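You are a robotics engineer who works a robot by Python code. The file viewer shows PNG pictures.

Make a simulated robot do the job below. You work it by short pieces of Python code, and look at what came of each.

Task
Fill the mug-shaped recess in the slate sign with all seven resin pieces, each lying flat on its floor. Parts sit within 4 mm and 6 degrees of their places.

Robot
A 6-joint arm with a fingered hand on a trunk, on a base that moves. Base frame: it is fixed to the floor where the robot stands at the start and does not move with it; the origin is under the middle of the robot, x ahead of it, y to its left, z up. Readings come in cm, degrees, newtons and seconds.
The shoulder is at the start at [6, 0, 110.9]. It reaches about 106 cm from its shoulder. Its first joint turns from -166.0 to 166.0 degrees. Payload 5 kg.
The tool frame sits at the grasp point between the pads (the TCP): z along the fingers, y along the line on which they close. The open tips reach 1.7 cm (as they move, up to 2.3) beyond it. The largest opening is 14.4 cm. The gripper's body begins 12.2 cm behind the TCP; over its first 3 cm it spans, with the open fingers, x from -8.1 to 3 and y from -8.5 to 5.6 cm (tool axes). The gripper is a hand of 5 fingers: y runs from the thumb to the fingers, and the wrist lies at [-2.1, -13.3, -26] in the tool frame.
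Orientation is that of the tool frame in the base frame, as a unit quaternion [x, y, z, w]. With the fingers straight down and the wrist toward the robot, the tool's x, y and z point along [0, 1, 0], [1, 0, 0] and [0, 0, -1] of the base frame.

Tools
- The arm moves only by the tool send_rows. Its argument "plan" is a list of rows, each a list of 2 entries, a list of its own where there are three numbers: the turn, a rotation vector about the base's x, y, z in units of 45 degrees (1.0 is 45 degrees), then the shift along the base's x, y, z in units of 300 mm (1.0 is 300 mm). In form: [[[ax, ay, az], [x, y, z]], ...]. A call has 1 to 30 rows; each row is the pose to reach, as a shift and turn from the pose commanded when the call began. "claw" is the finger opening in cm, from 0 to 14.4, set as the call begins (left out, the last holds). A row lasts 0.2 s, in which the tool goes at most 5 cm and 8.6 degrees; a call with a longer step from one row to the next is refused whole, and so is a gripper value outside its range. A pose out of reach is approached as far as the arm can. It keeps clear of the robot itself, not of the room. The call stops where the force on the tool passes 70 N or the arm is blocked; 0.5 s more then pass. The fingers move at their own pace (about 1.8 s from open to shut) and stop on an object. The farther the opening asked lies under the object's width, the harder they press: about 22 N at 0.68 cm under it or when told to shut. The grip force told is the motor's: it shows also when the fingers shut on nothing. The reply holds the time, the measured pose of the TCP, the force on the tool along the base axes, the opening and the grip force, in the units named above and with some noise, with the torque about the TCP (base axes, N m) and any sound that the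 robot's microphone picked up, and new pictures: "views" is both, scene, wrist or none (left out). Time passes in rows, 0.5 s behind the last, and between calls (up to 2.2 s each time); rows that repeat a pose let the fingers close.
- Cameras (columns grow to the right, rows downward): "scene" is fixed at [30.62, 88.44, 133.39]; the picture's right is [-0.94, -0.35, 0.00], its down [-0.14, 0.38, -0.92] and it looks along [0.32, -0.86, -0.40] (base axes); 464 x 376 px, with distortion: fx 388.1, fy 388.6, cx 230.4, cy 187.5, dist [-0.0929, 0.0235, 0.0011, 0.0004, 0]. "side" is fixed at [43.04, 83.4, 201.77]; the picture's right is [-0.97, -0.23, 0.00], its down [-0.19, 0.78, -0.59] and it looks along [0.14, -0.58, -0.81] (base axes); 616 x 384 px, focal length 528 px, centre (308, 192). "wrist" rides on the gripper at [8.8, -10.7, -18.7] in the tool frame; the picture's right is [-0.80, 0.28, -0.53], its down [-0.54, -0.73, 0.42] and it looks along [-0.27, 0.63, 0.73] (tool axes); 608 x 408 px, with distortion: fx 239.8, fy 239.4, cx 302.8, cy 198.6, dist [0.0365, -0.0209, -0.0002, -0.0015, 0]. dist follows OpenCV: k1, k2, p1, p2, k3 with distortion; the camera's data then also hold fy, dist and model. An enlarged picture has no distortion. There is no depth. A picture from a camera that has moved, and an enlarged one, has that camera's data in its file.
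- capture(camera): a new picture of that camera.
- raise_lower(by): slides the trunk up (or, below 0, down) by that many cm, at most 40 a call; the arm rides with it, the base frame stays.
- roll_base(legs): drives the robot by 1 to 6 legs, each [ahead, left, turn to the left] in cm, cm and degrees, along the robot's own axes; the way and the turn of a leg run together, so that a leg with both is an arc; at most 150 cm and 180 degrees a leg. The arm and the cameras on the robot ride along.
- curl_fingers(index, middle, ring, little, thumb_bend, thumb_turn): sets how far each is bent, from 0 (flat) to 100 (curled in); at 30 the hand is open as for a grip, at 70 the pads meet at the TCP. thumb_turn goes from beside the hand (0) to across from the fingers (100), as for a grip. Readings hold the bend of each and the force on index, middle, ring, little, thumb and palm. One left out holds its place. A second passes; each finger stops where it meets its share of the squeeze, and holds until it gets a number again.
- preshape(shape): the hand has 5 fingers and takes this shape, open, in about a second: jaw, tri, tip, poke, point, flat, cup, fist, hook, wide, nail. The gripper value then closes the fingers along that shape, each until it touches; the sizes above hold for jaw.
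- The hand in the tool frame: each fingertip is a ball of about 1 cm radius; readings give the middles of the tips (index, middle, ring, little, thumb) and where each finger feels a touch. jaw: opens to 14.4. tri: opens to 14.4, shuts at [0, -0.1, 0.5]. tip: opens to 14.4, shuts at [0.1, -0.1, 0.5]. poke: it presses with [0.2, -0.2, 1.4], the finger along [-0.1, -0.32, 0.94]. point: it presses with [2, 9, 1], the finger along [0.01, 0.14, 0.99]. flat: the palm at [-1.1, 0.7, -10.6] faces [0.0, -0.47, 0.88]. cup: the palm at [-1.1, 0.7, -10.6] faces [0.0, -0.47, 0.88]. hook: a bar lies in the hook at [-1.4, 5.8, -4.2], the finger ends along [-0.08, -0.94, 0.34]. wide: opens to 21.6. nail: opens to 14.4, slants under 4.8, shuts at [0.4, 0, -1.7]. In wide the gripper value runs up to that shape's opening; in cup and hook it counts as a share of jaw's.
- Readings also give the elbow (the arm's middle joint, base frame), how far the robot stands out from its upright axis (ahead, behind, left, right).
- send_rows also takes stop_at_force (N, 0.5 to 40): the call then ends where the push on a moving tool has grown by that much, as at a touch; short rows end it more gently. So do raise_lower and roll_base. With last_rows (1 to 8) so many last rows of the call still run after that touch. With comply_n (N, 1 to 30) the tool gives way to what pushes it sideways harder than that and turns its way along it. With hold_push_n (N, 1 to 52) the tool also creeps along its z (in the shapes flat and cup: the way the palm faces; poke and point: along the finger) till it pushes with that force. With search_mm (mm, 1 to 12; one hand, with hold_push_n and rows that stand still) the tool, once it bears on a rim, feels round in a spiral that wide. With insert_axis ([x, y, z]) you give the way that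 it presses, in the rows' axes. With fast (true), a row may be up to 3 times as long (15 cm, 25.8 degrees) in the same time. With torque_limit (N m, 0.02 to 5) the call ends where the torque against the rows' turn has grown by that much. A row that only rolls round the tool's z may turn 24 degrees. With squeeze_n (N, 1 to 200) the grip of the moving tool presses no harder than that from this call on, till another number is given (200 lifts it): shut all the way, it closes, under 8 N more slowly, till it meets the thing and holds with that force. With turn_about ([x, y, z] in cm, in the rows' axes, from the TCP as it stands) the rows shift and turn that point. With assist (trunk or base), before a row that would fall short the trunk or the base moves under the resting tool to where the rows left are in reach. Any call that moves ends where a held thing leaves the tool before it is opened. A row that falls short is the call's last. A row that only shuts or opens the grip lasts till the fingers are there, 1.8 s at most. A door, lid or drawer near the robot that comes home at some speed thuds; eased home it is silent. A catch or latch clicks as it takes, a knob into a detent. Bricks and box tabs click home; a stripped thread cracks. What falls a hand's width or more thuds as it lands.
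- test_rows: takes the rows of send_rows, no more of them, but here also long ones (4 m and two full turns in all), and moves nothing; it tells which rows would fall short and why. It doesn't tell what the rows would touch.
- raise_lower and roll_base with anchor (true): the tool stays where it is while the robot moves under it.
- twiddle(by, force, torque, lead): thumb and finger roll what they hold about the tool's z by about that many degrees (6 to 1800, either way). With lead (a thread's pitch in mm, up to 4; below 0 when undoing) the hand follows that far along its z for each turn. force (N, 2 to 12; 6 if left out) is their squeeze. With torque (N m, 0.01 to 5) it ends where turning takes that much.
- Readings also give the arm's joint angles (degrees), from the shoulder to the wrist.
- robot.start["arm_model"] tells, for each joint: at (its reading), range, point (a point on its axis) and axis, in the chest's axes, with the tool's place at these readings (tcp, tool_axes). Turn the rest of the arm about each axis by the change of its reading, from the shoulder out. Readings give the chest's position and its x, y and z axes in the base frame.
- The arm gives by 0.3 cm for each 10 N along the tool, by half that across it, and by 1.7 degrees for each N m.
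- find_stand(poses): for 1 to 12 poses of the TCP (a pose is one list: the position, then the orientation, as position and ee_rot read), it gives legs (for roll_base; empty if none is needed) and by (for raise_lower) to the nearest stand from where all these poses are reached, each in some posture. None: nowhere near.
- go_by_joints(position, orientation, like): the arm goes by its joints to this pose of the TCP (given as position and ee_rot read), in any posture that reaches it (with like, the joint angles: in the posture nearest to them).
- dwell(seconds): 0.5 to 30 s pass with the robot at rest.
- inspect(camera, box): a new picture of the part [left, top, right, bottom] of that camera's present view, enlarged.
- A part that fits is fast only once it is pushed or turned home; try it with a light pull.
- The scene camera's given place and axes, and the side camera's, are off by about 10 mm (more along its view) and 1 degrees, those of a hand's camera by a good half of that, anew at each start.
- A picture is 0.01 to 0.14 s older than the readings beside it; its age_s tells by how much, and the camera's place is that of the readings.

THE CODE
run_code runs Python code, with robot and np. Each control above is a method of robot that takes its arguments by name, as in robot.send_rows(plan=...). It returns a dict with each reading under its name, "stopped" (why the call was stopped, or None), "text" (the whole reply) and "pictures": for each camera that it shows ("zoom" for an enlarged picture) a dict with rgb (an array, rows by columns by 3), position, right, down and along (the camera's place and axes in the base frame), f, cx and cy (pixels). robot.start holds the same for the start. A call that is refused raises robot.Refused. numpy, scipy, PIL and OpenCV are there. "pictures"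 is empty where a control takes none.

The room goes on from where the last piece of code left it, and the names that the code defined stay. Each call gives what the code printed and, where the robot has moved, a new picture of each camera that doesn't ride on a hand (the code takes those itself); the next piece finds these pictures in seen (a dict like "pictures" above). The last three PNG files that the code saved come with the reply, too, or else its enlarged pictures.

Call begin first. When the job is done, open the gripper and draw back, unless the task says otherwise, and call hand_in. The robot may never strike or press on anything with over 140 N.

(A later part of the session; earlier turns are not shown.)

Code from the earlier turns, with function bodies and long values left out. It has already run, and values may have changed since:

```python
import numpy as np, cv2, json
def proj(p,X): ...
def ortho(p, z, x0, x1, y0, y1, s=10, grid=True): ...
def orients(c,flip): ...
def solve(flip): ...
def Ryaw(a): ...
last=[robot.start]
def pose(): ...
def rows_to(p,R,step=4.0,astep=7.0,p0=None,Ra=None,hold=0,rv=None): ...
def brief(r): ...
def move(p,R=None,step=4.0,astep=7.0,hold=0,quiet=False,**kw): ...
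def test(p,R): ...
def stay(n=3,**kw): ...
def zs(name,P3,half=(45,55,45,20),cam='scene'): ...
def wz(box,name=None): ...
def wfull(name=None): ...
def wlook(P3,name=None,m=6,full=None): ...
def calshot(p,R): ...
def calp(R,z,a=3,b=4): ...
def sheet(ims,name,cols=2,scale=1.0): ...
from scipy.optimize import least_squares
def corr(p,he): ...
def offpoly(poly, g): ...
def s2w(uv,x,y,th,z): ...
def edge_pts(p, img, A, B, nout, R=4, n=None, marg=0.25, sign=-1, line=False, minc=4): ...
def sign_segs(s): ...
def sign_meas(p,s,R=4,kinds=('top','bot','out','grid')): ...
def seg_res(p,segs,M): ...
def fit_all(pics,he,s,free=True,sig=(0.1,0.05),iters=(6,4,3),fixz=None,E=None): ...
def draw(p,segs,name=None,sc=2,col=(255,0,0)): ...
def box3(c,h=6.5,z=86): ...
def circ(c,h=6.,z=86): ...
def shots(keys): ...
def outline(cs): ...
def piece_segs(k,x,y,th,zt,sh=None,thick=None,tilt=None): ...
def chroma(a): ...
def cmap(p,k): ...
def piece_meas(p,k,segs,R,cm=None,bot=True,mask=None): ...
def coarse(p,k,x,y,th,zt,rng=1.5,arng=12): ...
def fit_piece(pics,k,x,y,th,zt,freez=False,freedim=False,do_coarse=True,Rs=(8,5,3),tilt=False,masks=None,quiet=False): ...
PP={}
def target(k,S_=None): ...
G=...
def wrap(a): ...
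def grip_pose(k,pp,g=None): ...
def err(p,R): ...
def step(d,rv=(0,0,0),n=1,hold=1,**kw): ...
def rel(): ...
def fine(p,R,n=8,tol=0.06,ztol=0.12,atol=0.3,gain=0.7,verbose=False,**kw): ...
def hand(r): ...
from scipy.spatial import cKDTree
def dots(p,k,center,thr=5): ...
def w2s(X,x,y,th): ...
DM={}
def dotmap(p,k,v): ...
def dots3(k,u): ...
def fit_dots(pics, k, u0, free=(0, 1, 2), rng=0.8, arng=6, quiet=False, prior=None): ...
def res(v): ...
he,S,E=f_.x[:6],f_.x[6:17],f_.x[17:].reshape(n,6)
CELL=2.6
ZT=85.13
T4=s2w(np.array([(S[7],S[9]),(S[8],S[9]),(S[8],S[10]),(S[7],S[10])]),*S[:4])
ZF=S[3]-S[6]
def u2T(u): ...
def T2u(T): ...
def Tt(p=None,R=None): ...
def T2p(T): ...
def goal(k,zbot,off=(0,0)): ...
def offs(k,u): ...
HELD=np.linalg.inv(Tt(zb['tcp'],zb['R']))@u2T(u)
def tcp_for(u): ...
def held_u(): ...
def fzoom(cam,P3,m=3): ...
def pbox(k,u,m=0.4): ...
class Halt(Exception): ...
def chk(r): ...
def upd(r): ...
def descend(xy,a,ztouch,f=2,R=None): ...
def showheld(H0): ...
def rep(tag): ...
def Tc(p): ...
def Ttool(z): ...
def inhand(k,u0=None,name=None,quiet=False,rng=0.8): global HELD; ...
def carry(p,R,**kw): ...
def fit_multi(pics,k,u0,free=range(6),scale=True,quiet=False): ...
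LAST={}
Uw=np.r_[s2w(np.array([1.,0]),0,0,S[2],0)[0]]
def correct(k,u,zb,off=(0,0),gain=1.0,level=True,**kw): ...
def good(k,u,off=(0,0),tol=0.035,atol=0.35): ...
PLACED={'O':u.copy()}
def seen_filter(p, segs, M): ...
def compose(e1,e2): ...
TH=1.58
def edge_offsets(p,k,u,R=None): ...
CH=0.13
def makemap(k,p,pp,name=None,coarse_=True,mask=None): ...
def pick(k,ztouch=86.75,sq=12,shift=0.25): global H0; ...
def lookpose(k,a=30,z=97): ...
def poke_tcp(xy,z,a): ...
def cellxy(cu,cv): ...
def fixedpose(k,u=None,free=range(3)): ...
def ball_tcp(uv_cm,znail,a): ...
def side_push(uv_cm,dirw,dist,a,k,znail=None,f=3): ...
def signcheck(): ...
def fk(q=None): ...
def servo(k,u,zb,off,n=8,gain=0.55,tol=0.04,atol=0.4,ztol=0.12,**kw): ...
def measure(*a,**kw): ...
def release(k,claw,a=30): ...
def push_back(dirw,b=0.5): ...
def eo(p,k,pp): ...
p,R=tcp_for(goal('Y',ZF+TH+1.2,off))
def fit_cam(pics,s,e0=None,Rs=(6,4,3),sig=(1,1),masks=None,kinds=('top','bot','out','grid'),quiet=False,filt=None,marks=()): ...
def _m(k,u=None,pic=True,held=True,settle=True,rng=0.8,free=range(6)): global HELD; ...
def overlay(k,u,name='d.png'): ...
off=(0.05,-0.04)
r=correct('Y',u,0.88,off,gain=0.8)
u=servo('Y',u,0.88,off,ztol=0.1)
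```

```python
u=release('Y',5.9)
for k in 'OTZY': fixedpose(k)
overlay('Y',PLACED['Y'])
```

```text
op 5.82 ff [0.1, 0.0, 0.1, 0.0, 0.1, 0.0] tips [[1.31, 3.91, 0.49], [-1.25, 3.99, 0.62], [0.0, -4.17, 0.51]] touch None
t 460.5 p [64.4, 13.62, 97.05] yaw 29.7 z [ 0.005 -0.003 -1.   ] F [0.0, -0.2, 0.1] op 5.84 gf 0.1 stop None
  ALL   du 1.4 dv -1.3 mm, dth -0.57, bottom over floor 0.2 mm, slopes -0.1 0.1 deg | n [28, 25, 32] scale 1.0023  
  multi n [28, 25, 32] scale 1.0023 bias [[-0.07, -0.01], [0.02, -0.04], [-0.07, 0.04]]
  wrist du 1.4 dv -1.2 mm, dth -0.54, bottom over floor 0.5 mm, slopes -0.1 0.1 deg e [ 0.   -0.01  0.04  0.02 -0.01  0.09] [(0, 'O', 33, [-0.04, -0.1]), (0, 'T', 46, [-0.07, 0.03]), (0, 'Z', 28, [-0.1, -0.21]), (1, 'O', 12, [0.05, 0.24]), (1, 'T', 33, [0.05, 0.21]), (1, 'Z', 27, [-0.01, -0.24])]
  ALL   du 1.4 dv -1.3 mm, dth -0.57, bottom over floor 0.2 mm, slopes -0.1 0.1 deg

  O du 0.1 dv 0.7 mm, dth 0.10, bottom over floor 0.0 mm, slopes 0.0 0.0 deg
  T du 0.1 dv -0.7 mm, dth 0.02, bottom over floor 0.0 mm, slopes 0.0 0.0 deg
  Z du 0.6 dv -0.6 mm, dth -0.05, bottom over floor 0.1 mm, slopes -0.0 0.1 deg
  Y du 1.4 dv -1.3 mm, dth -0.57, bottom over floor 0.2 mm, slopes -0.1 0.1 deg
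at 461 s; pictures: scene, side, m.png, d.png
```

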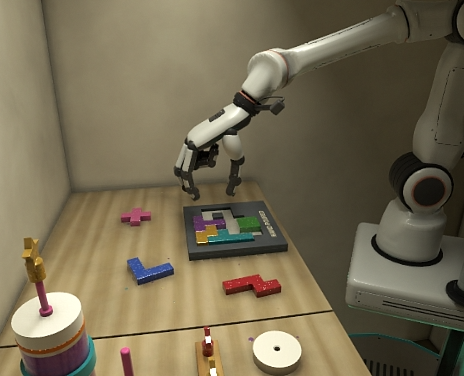

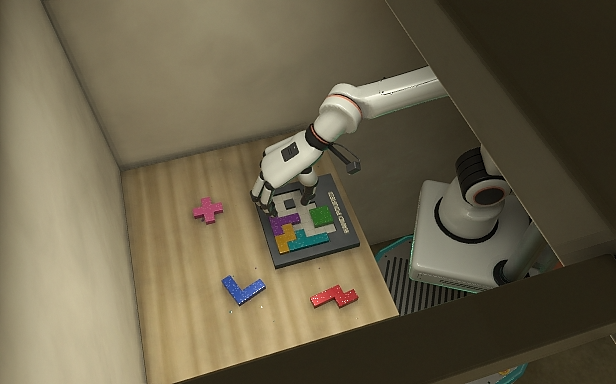

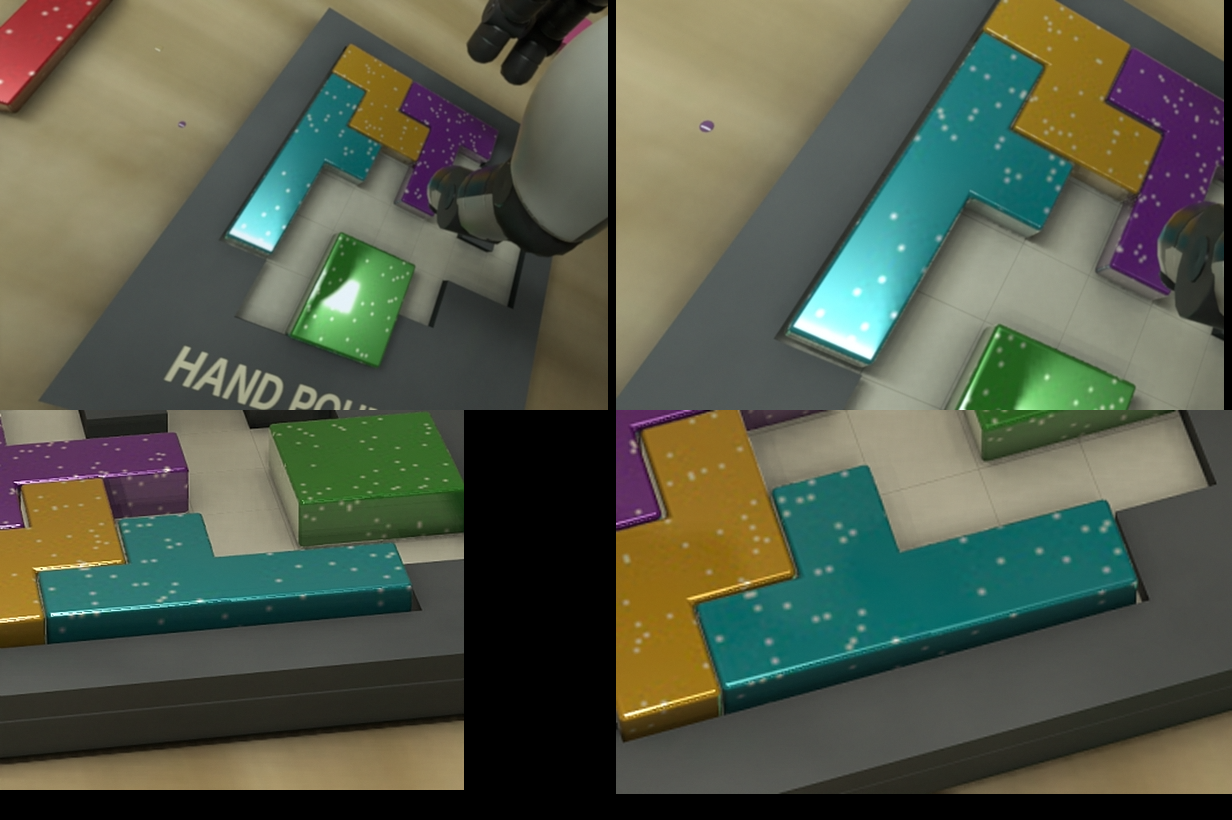

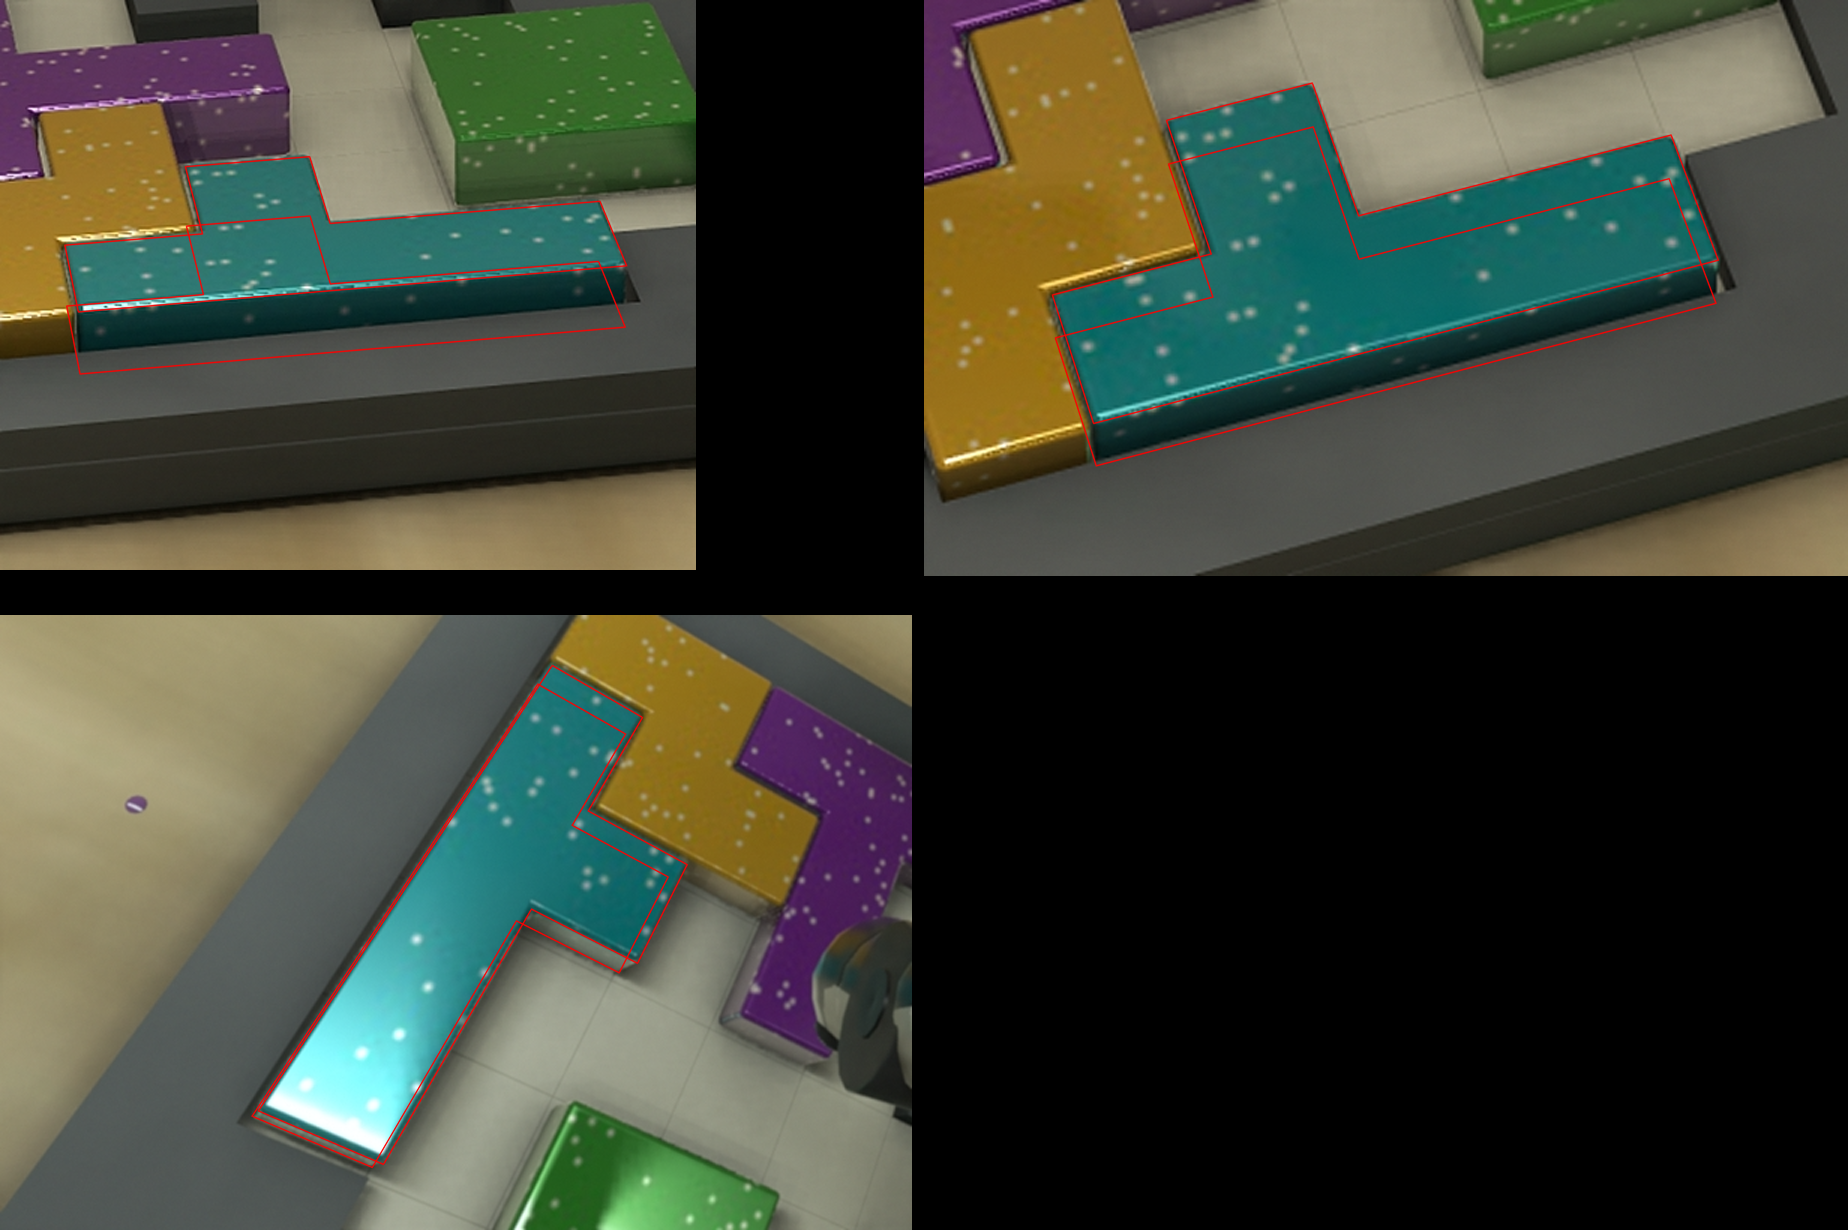

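```python
DM['Y']=DM['Y']*1.0023
for k in PLACED: PLACED[k][4:]=0; PLACED[k][3]=ZF+TH
upd(robot.preshape(shape='poke')); stay(5)
side_push((1*CELL+1.45,3.6*CELL),-Uw,1.1,30,'Y',f=2.5); push_back(-Uw,0.55)
step([0,0,5],n=3); move([72,8,99],Ryaw(25))
for k in 'OTZY': fixedpose(k)
```

```text
fine 5 [0.015 0.026 0.009] [-0.21 -0.14 -0.25]
[2.1, -2.3, 0.8] [2.7, 0.0, 0.0, 0.0, 0.0, 0.1] [[1.08, 0.1, 0.44], None, None, None, None] stopped in row 17:
t 479.1 p [72.1, 8.13, 99.2] yaw 24.9 z [-0.005 -0.004 -1.   ] F [-0.3, -0.4, -0.2] op 0.0 gf 0.0 stop None
  O du 0.1 dv 0.7 mm, dth 0.10, bottom over floor 0.0 mm, slopes 0.0 0.0 deg
  T du 0.1 dv -0.7 mm, dth 0.02, bottom over floor 0.0 mm, slopes 0.0 0.0 deg
  Z du 0.7 dv -0.6 mm, dth -0.07, bottom over floor 0.0 mm, slopes 0.0 0.0 deg
  Y du -0.2 dv -1.3 mm, dth 0.02, bottom over floor 0.0 mm, slopes 0.0 0.0 deg
at 479 s; pictures: scene, side, 926_zoom.png, 927_zoom.png, 928_zoom.png
```

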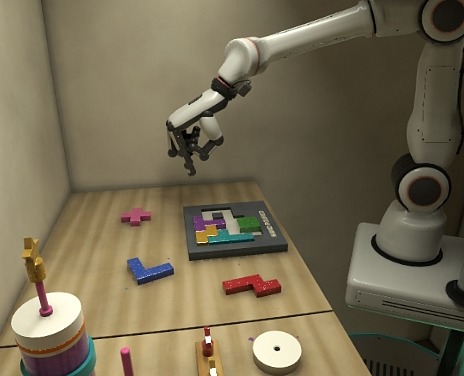

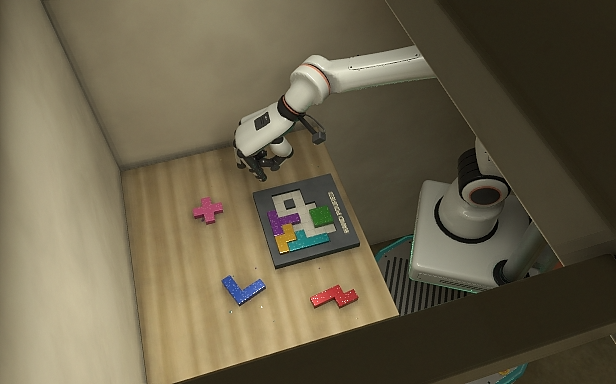

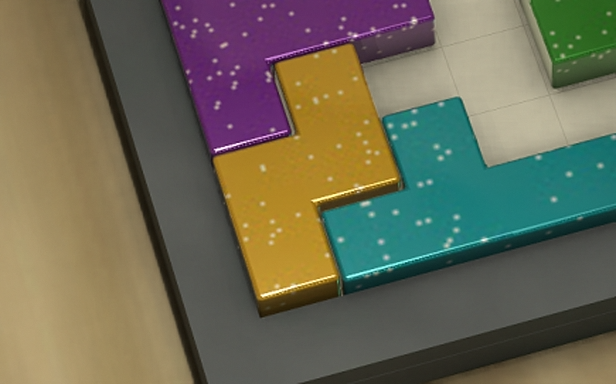

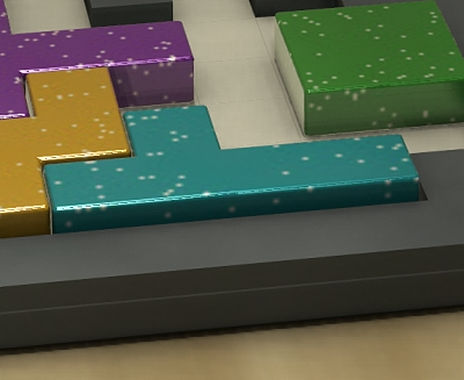

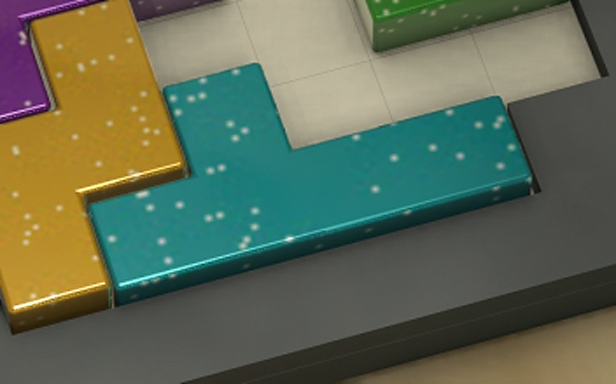

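```python
step([0,0,1],n=1)
upd(robot.preshape(shape='tip')); stay(6,claw=9.4)
G['X']=((4.5,3.5),0,3,'tip')
xy,a=grip_pose('X',PP['X']); print(xy,a)
print(test([*xy,ZT+2],Ryaw(a))['text'].split('\n')[0])
move([*xy,ZT+9],Ryaw(a),hold=2); upd(robot.dwell(seconds=0.5)); print(last[0]['joint angles'])
z=corr(wlook(pbox('X',np.r_[PP['X'],ZT+TH]),'b.png',full=corr(wfull(),he),m=3),he)
uu=fit_dots([z],'X',np.r_[PP['X'],ZT+TH],free=range(4)); eo(z,'X',PP['X']); PP['X']=uu[:3]
u=pick('X',shift=0.15)
zs('c.png',[*u[:2],ZT+2],half=(30,30,30,18));
```

```text
[86.6970182  12.88988665] -60.76652112043013
every row is in reach
t 486.2 p [86.81, 12.8, 93.88] yaw -60.9 z [ 0.001  0.002 -1.   ] F [-0.7, -0.1, 0.8] op 9.39 gf 0.0 stop None
[-25.0, 35.4, 0.0, 68.0, -65.2, 91.5, 67.8]
X dots [ 86.734  12.888 -60.699  87.046   0.      0.   ] n [35] of 36 med 0.04
X dots [ 86.734  12.888 -60.699  87.046   0.      0.   ] n [35] of 36 med 0.04
[(0, -1, 0.26, 0.38), (-1, 0, 0.36, -1.75), (0, -1, 0.16, 0.03), (1, 0, -0.45, 0.84), (0, -1, 0.26, 0.21), (1, 0, -0.55, 0.48), (0, 1, -0.35, 0.2), (1, 0, -0.45, 0.5), (0, 1, -0.45, 0.01), (-1, 0, 0.36, 0.02), (0, 1, -0.35, 0.07), (-1, 0, 0.26, -0.12)]
t 488.1 p [86.7, 12.86, 89.59] yaw -60.8 z [-0.001  0.002 -1.   ] F [-0.6, 0.7, -0.2] op 9.39 gf 0.1 stop None
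fine 5 [ 0.027 -0.043  0.14 ] [ 0.17 -0.19  0.12]
t 494.5 p [86.68, 12.71, 86.77] yaw -60.8 z [-0.001 -0.002 -1.   ] F [-1.0, 0.3, 1.3] op 9.4 gf 0.0 stop stopped in row 10: the force on the tool changed by as much as was asked; the commanded pose now lies on the row's line, as far along as the tool got
  op 9.4 ff [0.7, 0.0, 0.1, 0.0, 0.0, 0.1] tips [[0.01, 5.71, 0.63], [-1.3, -0.48, -6.72], [0.01, -5.83, 0.33]] touch [[0.41, 6.2, 1.7], None, None, None, None]
t 496.8 p [86.79, 12.79, 86.79] yaw -60.7 z [-0.001 -0.002 -1.   ] F [0.3, 0.3, 1.7] op 7.05 gf 12.0 stop None
  op 7.05 ff [12.6, 0.1, 0.1, 0.0, 12.0, 0.0] tips [[0.02, 4.62, 0.52], [-1.24, -0.49, -8.1], [0.03, -4.65, 0.36]] touch [[0.07, 3.98, 0.57], None, None, None, [0.09, -3.96, 0.48]]
X dots [ 86.783  12.935 -60.663  86.819  -0.      0.002] n [27] of 36 med 0.04
   held [ 0.059 -0.109 -0.209] rot [0. 0. 0.] op 7.05 gf 12.0 [12.6, 0.1, 0.1, 0.0, 12.0, 0.0]
X dots [ 86.71   12.808 -60.871  87.561  -0.      0.002] n [27] of 36 med 0.04
   held [ 0.058 -0.108 -0.207] rot [-0.03  0.03  0.1 ] op 7.05 gf 13.0 [11.7, 0.0, 0.0, 0.1, 11.8, 0.0]
   held [ 0.056 -0.108 -0.207] rot [-0.03  0.02  0.1 ] op 7.05 gf 11.8 [11.8, 0.0, 0.1, 0.0, 11.7, 0.0]
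  op 7.05 ff [11.8, 0.0, 0.1, 0.0, 11.7, 0.0] tips [[0.02, 4.62, 0.52], [-1.36, -0.3, -8.24], [0.03, -4.65, 0.36]] touch [[0.0, 3.87, 0.5], None, None, None, [0.07, -3.86, 0.41]]
at 499 s; pictures: scene, side, b.png, a.png, c.png
```

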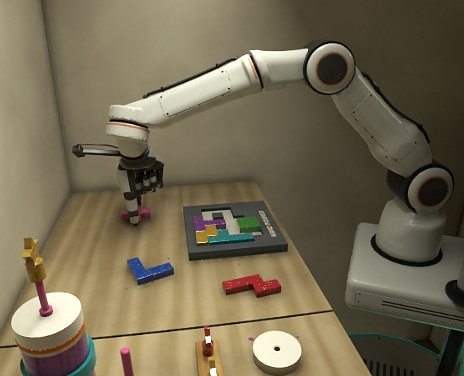

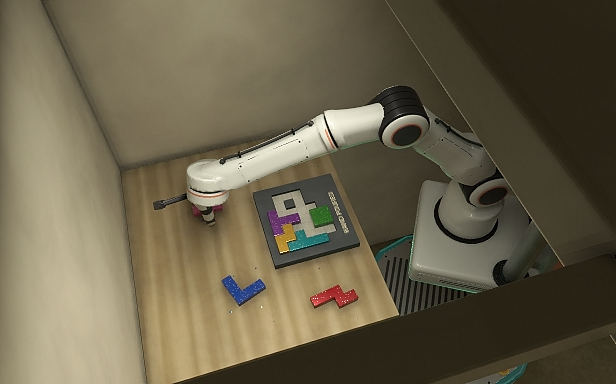

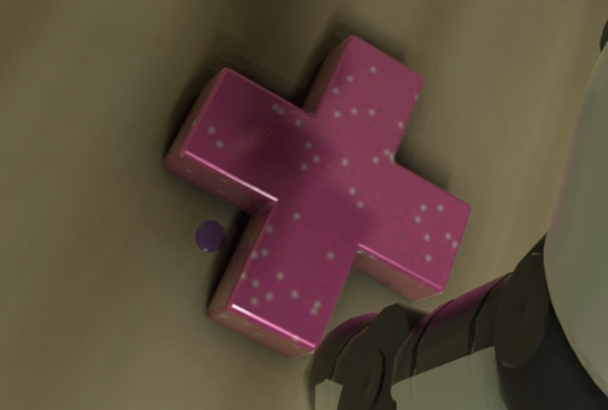

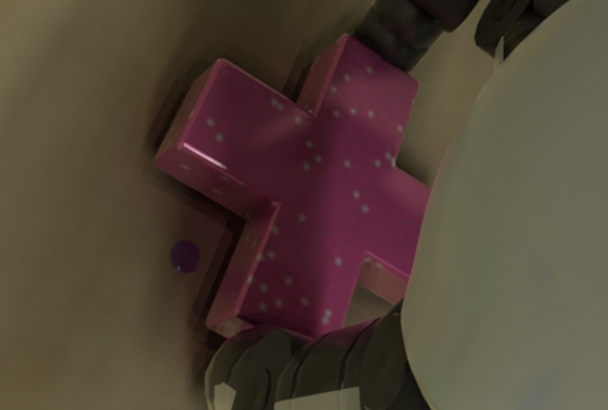

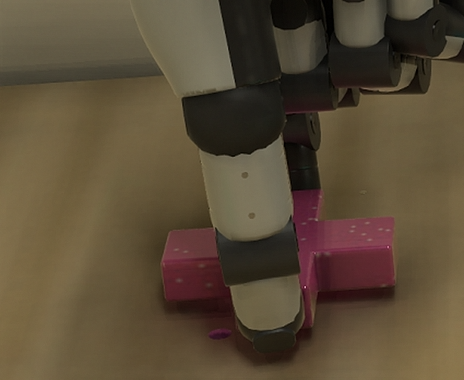

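```python
DM['X']=DM['X']-[0.02,-0.003]
step([0,0,3.4],n=5)
off=(-0.03,0.0)
p,R=tcp_for(goal('X',ZF+TH+1.2,off)); carry(p,R,hold=2); hand(last[0])
u=measure('X'); print(LAST['log'])
u=servo('X',u,1.85,off,n=2,gain=0.7); u=servo('X',u,1.85,off); print(LAST['log'])
overlay('X',u)
```

```text
t 505.1 p [62.56, 7.22, 90.75] yaw -59.7 z [-0.011 -0.007 -1.   ] F [0.3, 0.8, -0.3] op 7.04 gf 11.8 stop None
  op 7.04 ff [11.7, 0.0, 0.1, 0.0, 11.6, 0.0] tips [[-0.01, 4.69, 0.66], [-1.36, -0.3, -8.24], [-0.03, -4.55, 0.39]] touch [[0.05, 3.89, 0.53], None, None, None, [0.01, -3.82, 0.4]]
  ALL   du 3.0 dv 2.5 mm, dth 1.30, bottom over floor 26.5 mm, slopes -0.6 0.1 deg | n [28, 17, 10] scale 1.0068  
  multi n [28, 17, 10] scale 1.0068 bias [[-0.15, -0.04], [0.05, -0.04], [0.05, 0.05]]
  wrist du 2.1 dv 1.9 mm, dth 1.24, bottom over floor 28.1 mm, slopes -0.6 0.2 deg e [-0.02 -0.08 -0.02  0.09 -0.02  0.16] [(0, 'O', 12, [-0.07, -0.41]), (0, 'T', 51, [-0.06, 0.11]), (0, 'Y', 31, [-0.01, -0.19]), (1, 'T', 26, [0.13, 0.69])]
  ALL   du 3.0 dv 2.5 mm, dth 1.30, bottom over floor 26.5 mm, slopes -0.6 0.1 deg

move [ 0.4  2.9 -5.6] [-0.09 -0.39 -0.91] F [-0.2, 0.6, -0.8] ff [11.9, 0.0, 0.1, 0.0, 11.7, 0.0] 
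  ALL   du 0.3 dv 0.1 mm, dth -0.36, bottom over floor 20.9 mm, slopes -0.0 0.4 deg | n [28, 17, 9] scale 1.0075  
move [-0.2  0.4 -1.7] [-0.26 -0.03  0.25] F [0.0, 0.3, -0.4] ff [11.7, 0.0, 0.1, 0.0, 11.8, 0.0] 
  ALL   du -0.7 dv -0.7 mm, dth -0.33, bottom over floor 18.7 mm, slopes -0.0 0.3 deg | n [28, 17, 10] scale 1.0065  
move [-0.2 -0.4 -0.1] [-0.17 -0.01  0.18] F [0.1, 0.0, -0.7] ff [11.8, 0.0, 0.0, 0.1, 11.8, 0.1] 
  ALL   du -0.7 dv -0.1 mm, dth 0.13, bottom over floor 19.2 mm, slopes 0.1 -0.2 deg | n [26, 16, 9] scale 1.0072  
move [ 0.1 -0.2 -0.4] [ 0.1   0.06 -0.07] F [0.7, 0.7, -1.5] ff [11.8, 0.0, 0.1, 0.0, 11.8, 0.0] 
  ALL   du -0.2 dv -0.8 mm, dth 0.16, bottom over floor 18.4 mm, slopes 0.1 -0.2 deg | n [27, 17, 9] scale 1.0070  
move [-0.4 -0.2  0. ] [ 0.09  0.07 -0.09] F [-0.3, 0.4, -1.5] ff [11.8, 0.0, 0.1, 0.0, 11.8, 0.0] 
  ALL   du -0.5 dv 0.3 mm, dth -0.21, bottom over floor 18.1 mm, slopes -0.1 0.1 deg | n [26, 17, 9] scale 1.0077  
  multi n [26, 17, 9] scale 1.0077 bias [[-0.05, -0.0], [-0.02, -0.04], [0.01, 0.05]]
  wrist du -1.3 dv -0.4 mm, dth -0.20, bottom over floor 19.6 mm, slopes -0.0 0.1 deg e [-0.02  0.07  0.02 -0.02  0.02  0.12] [(0, 'O', 10, [-0.11, -0.46]), (0, 'T', 51, [-0.03, 0.11]), (0, 'Y', 31, [0.01, -0.2]), (1, 'T', 29, [0.07, 0.63])]
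  ALL   du -0.5 dv 0.3 mm, dth -0.21, bottom over floor 18.1 mm, slopes -0.1 0.1 deg
at 512 s; pictures: scene, side, m.png, d.png
```

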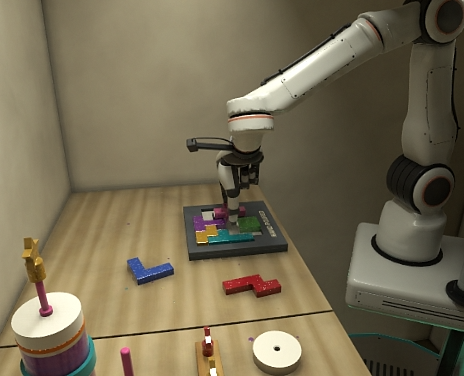

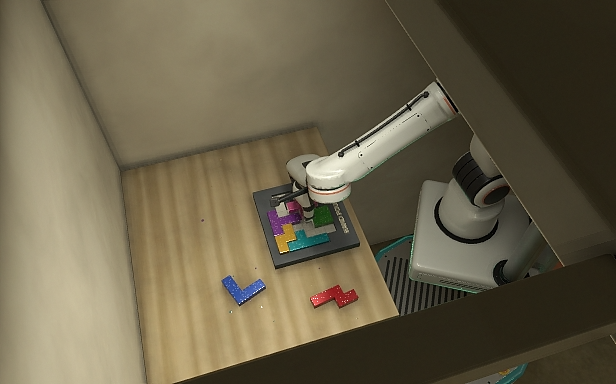

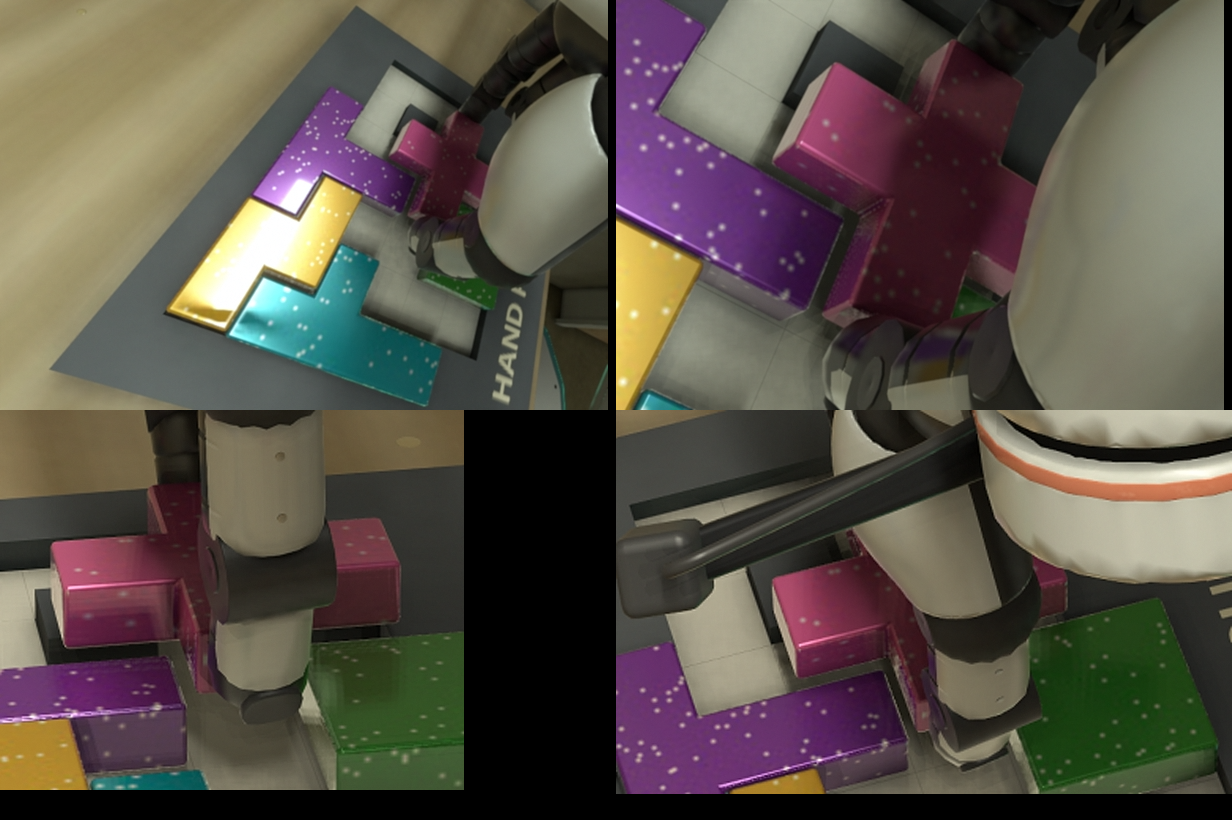

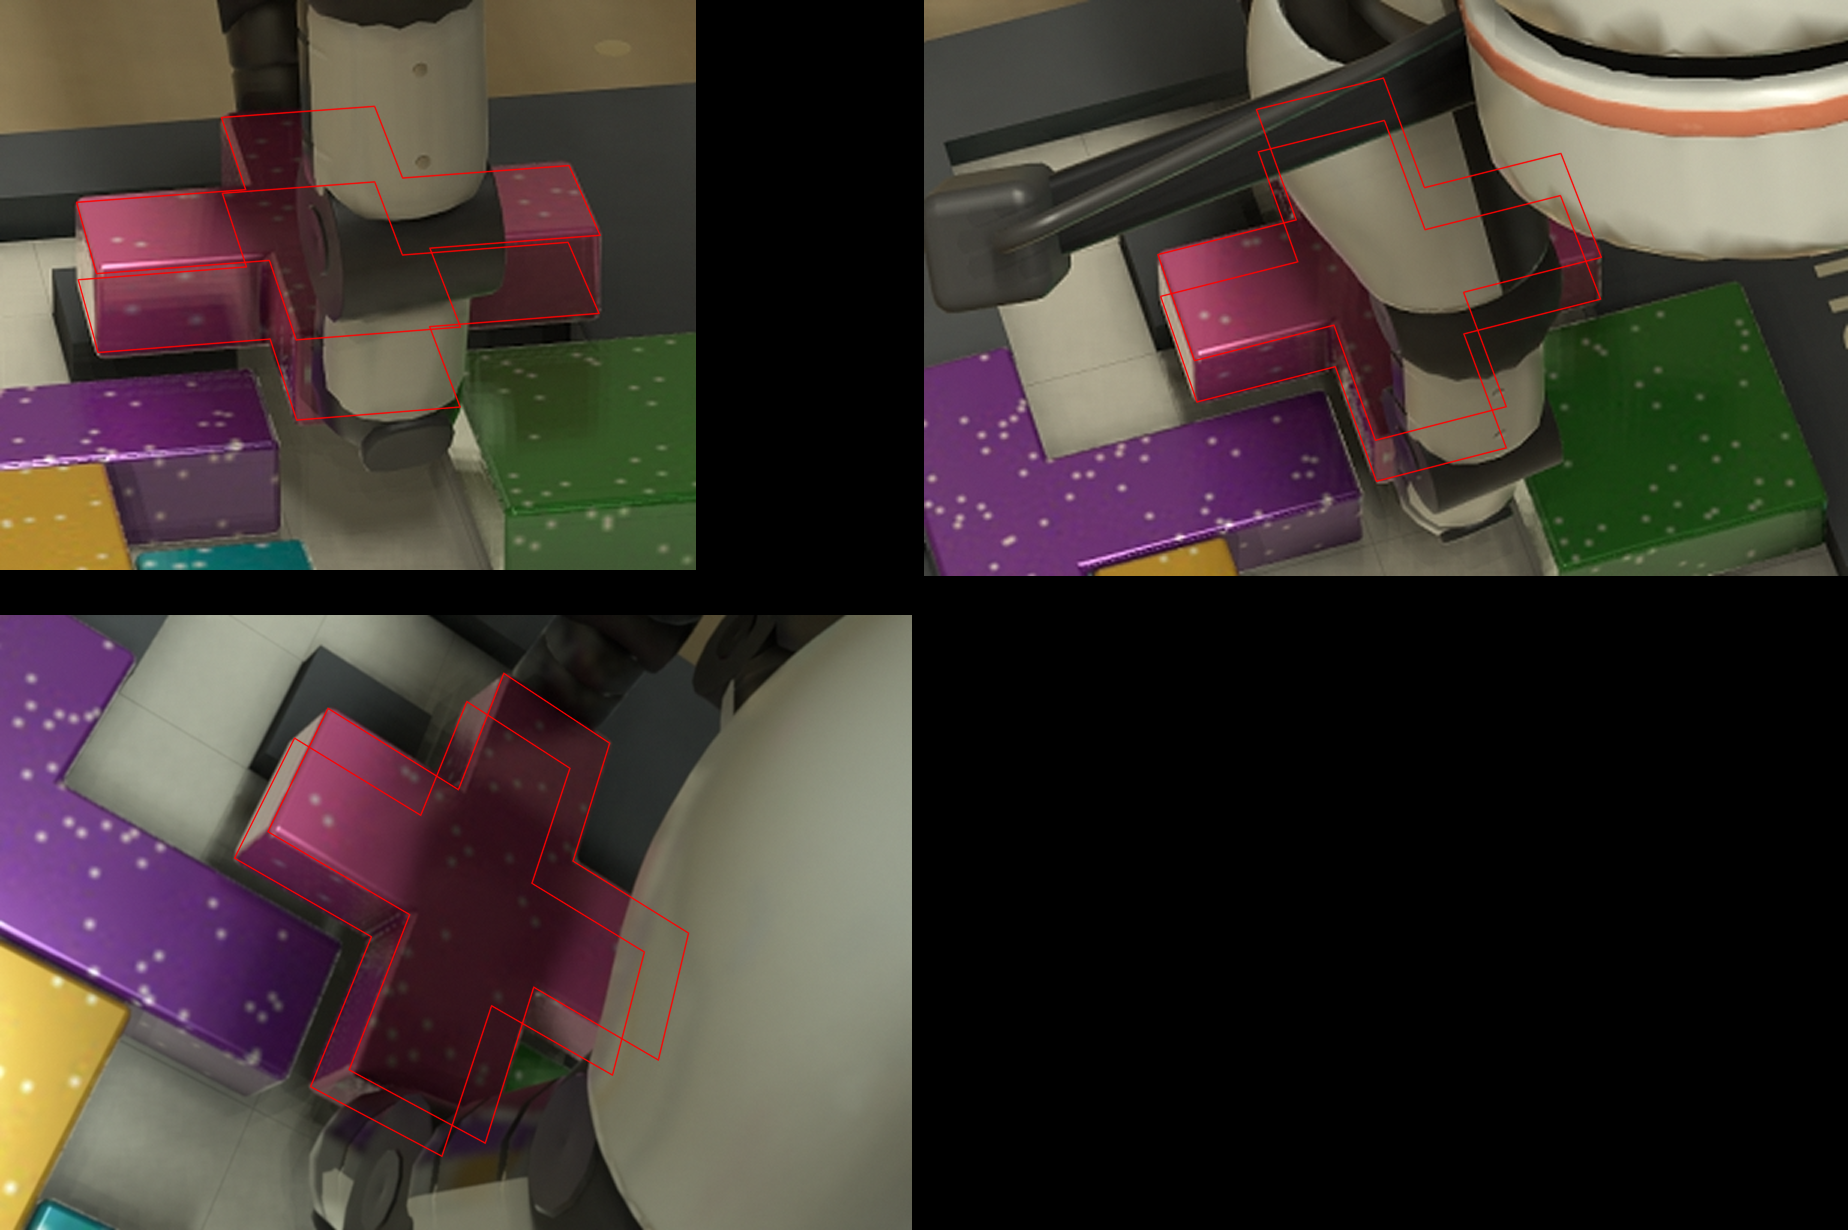

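```python
DM['X']=DM['X']*1.007
r=step([0,0,-0.5],n=5,hold=0,stop_at_force=2.5); print(r['ft_force'],r['stopped']); u=measure('X')
r=correct('X',u,0.88,off,gain=0.8); u=measure('X')
u=servo('X',u,0.88,off,ztol=0.08,tol=0.035,atol=0.35)
r=step([0,0,-0.35],n=7,hold=0,stop_at_force=2.5); print(r['ft_force'],r['stopped']); u=measure('X'); hand(last[0])
```

```text
[0.8, -0.3, -1.0] None
  ALL   du -0.9 dv 0.5 mm, dth -0.91, bottom over floor 13.9 mm, slopes 0.1 -0.2 deg | n [26, 17, 10] scale 1.0009  
move [ 0.6 -0.2 -4. ] [0.17 0.09 0.73] F [0.0, -0.4, -0.2] ff [11.7, 0.0, 0.0, 0.0, 11.7, 0.0] 
  ALL   du -0.5 dv -0.1 mm, dth -0.24, bottom over floor 9.4 mm, slopes 0.1 -0.4 deg | n [27, 17, 11] scale 1.0000  
[-0.3, 0.3, -0.8] None
  ALL   du -0.6 dv 1.5 mm, dth 0.46, bottom over floor 7.1 mm, slopes 0.0 -0.4 deg | n [27, 16, 10] scale 1.0012  
  op 7.0 ff [12.0, 0.1, 0.1, 0.0, 12.0, 0.0] tips [[-0.01, 4.69, 0.66], [-1.36, -0.3, -8.24], [0.06, -4.75, 0.33]] touch [[-0.03, 3.92, 0.56], None, None, None, [0.03, -3.79, 0.35]]
at 518 s; pictures: scene, side, m.png
```

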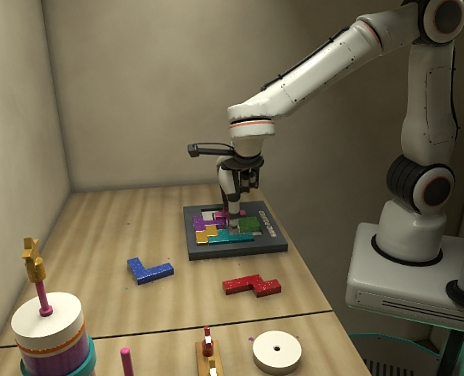

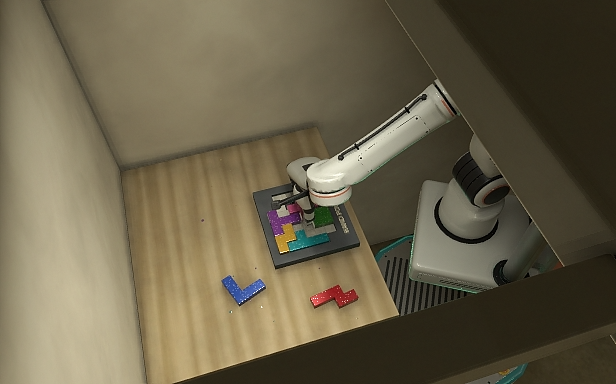

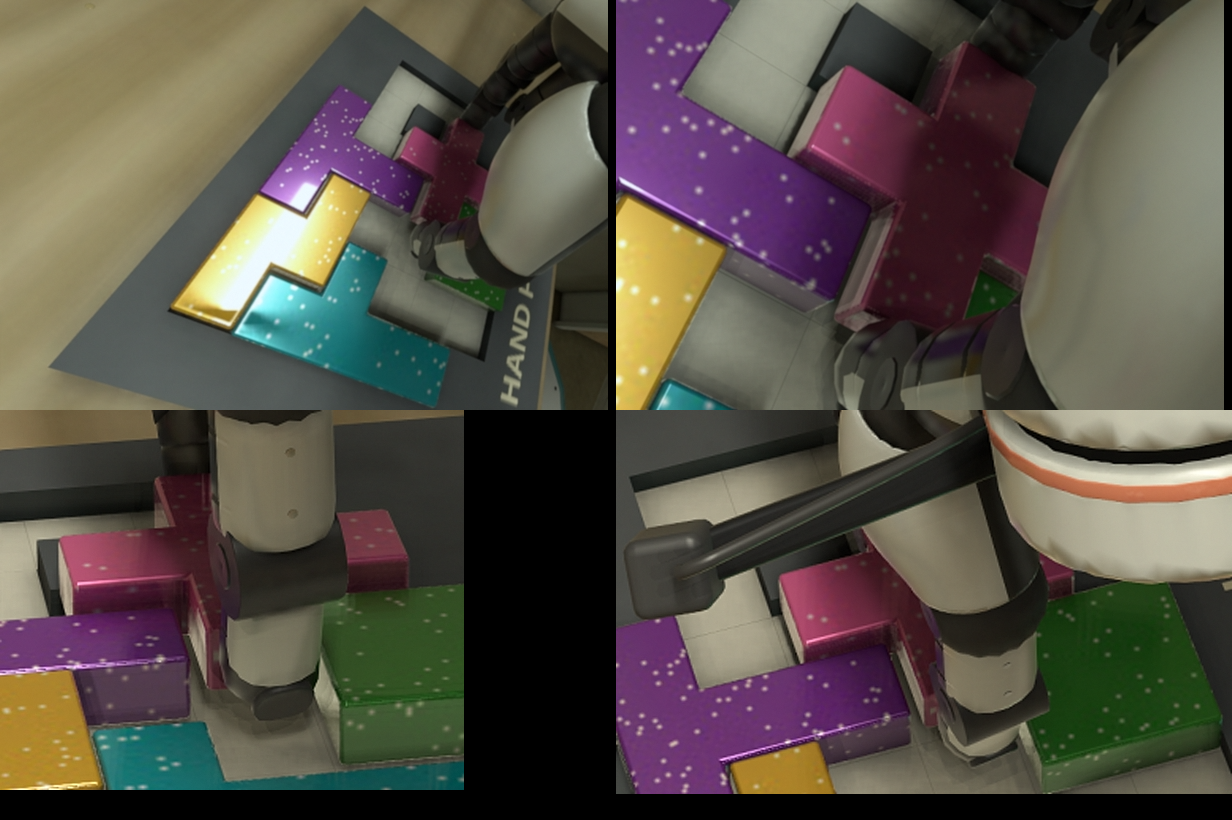

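```python
u=servo('X',u,0.68,off,ztol=0.1,tol=0.05,atol=0.5,n=4)
r=correct('X',u,0.3,off,gain=0.8); u=measure('X')
off=(0.03,0.0)
r=correct('X',u,0.05,off,gain=0.8); u=measure('X'); hand(last[0])
```

```text
move [ 0.8  0.3 -0.1] [ 0.22  0.02 -0.25] F [-0.6, -0.6, -1.1] ff [11.9, 0.1, 0.1, 0.0, 11.9, 0.1] 
  ALL   du 0.2 dv -0.3 mm, dth 0.20, bottom over floor 6.3 mm, slopes -0.3 -0.0 deg | n [28, 17, 10] scale 1.0007  
move [-0.3  0.2  0.2] [ 0.01 -0.15 -0.11] F [0.4, 0.0, -0.8] ff [11.9, 0.1, 0.0, 0.0, 12.0, 0.0] 
  ALL   du 0.3 dv -0.5 mm, dth 0.14, bottom over floor 5.4 mm, slopes 0.1 0.2 deg | n [28, 16, 10] scale 1.0024  
move [-0.4  0.2  0.8] [-0.08  0.05 -0.08] F [-0.8, -0.7, -0.9] ff [12.0, 0.0, 0.1, 0.0, 11.9, 0.1] 
  ALL   du -0.3 dv -0.3 mm, dth 0.21, bottom over floor 5.7 mm, slopes 0.2 0.1 deg | n [28, 17, 10] scale 1.0008  
move [-0.2 -0.1  0.6] [-0.04  0.1  -0.11] F [0.2, 0.0, -0.6] ff [12.4, 0.0, 0.0, 0.0, 11.8, 0.0] 
  ALL   du -0.8 dv -0.2 mm, dth 0.12, bottom over floor 7.0 mm, slopes 0.1 0.1 deg | n [27, 16, 10] scale 1.0015  
move [ 0.  -0.4 -3.2] [-0.1   0.06 -0.1 ] F [-0.2, 0.2, -0.6] ff [12.1, 0.0, 0.0, 0.0, 11.8, 0.0] 
  ALL   du -0.9 dv -0.1 mm, dth -0.13, bottom over floor 3.9 mm, slopes -0.1 -0.0 deg | n [28, 17, 10] scale 1.0012  
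move [ 0.4 -0.9 -2.7] [ 0.01 -0.08  0.11] F [-0.8, 0.5, -1.7] ff [11.9, 0.0, 0.0, 0.0, 11.9, 0.0] 
  ALL   du 0.8 dv 0.2 mm, dth -0.18, bottom over floor 0.6 mm, slopes -0.2 -0.0 deg | n [27, 17, 10] scale 1.0027  
  op 7.0 ff [11.9, 0.0, 0.0, 0.1, 12.0, 0.0] tips [[-0.01, 4.69, 0.66], [-1.36, -0.3, -8.24], [0.1, -4.74, 0.43]] touch [[0.06, 3.82, 0.62], None, None, None, [0.11, -3.81, 0.37]]
at 526 s; pictures: scene, side, m.png
```

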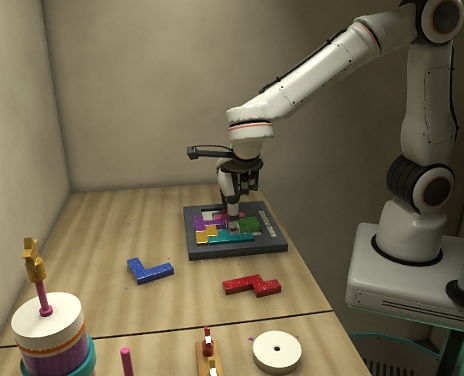

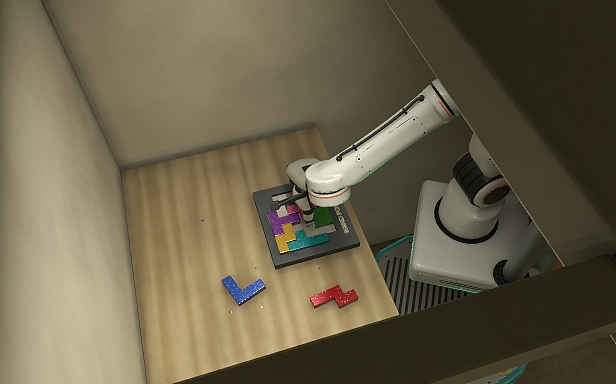

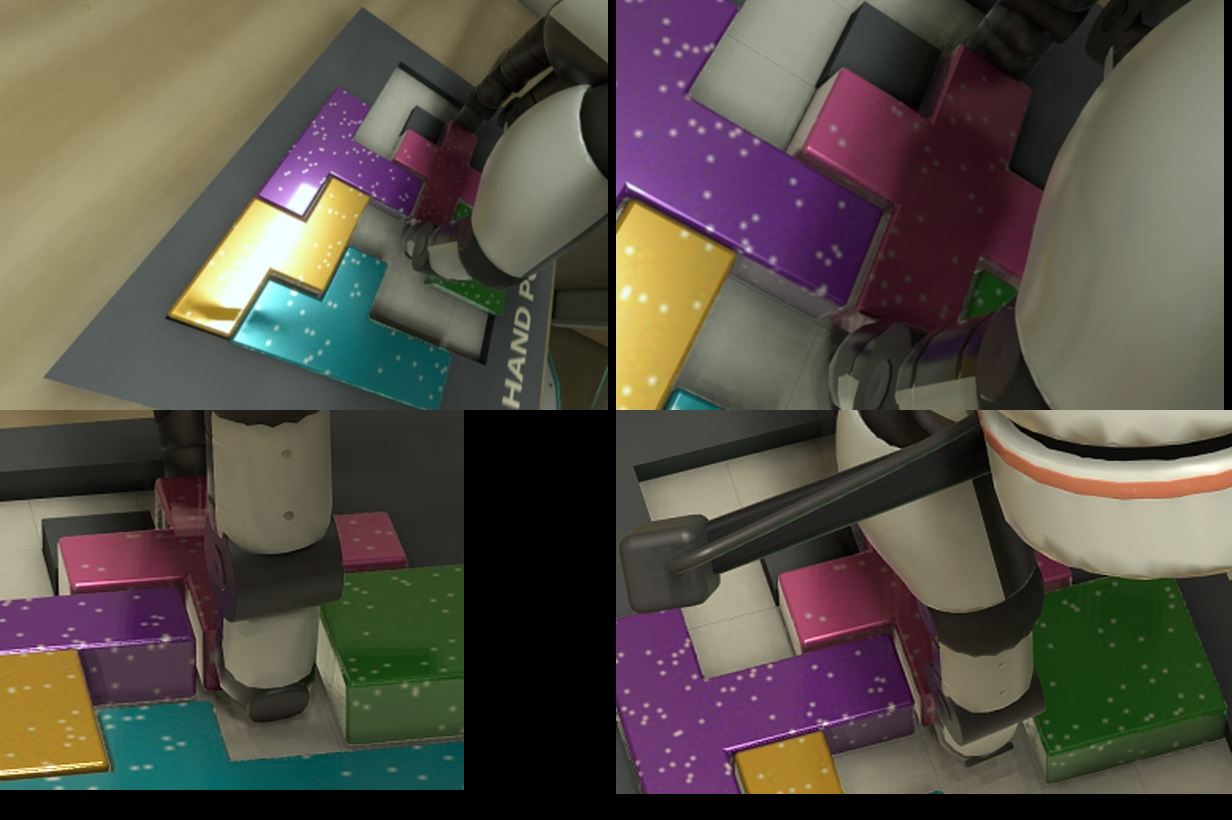

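```python
u=release('X',8.3,a=10)
PLACED['X'][4:]=0; PLACED['X'][3]=ZF+TH
for k in 'OTZYX': fixedpose(k)
```

```text
op 8.32 ff [0.1, 0.1, 0.1, 0.0, 0.0, 0.0] tips [[0.12, 5.21, 0.58], [-1.31, -0.55, -6.69], [-0.02, -5.28, 0.39]] touch None
t 532.6 p [66.71, 2.46, 96.88] yaw 10.1 z [-0.006 -0.    -1.   ] F [-0.6, -0.6, 0.1] op 8.32 gf 0.0 stop None
  ALL   du 0.4 dv 0.4 mm, dth -0.37, bottom over floor -0.1 mm, slopes 0.0 0.1 deg | n [36, 35, 36] scale 1.0001  
  multi n [36, 35, 36] scale 1.0001 bias [[-0.01, 0.45], [-0.33, -0.29], [-0.04, 0.4]]
  wrist du 0.4 dv 0.3 mm, dth -0.37, bottom over floor -0.1 mm, slopes 0.1 0.1 deg e [ 0.02 -0.03  0.14  0.11  0.21 -0.08] [(0, 'O', 17, [1.62, -0.04]), (0, 'T', 47, [0.22, -0.21]), (0, 'Z', 27, [0.09, -0.07]), (0, 'Y', 28, [0.0, 0.06]), (1, 'T', 10, [1.45, 0.29])]
  ALL   du 0.4 dv 0.4 mm, dth -0.37, bottom over floor -0.1 mm, slopes 0.0 0.1 deg

  O du -0.8 dv 0.8 mm, dth 0.08, bottom over floor 0.0 mm, slopes 0.0 0.0 deg
  T du -0.1 dv -0.4 mm, dth -0.31, bottom over floor 0.0 mm, slopes 0.0 0.0 deg
  Z du 0.5 dv -0.5 mm, dth -0.15, bottom over floor 0.0 mm, slopes 0.0 0.0 deg
  Y du -0.4 dv -1.3 mm, dth 0.07, bottom over floor 0.0 mm, slopes 0.0 0.0 deg
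  X du 0.4 dv 0.4 mm, dth -0.37, bottom over floor 0.0 mm, slopes 0.0 0.0 deg
at 533 s; pictures: scene, side, m.png
```

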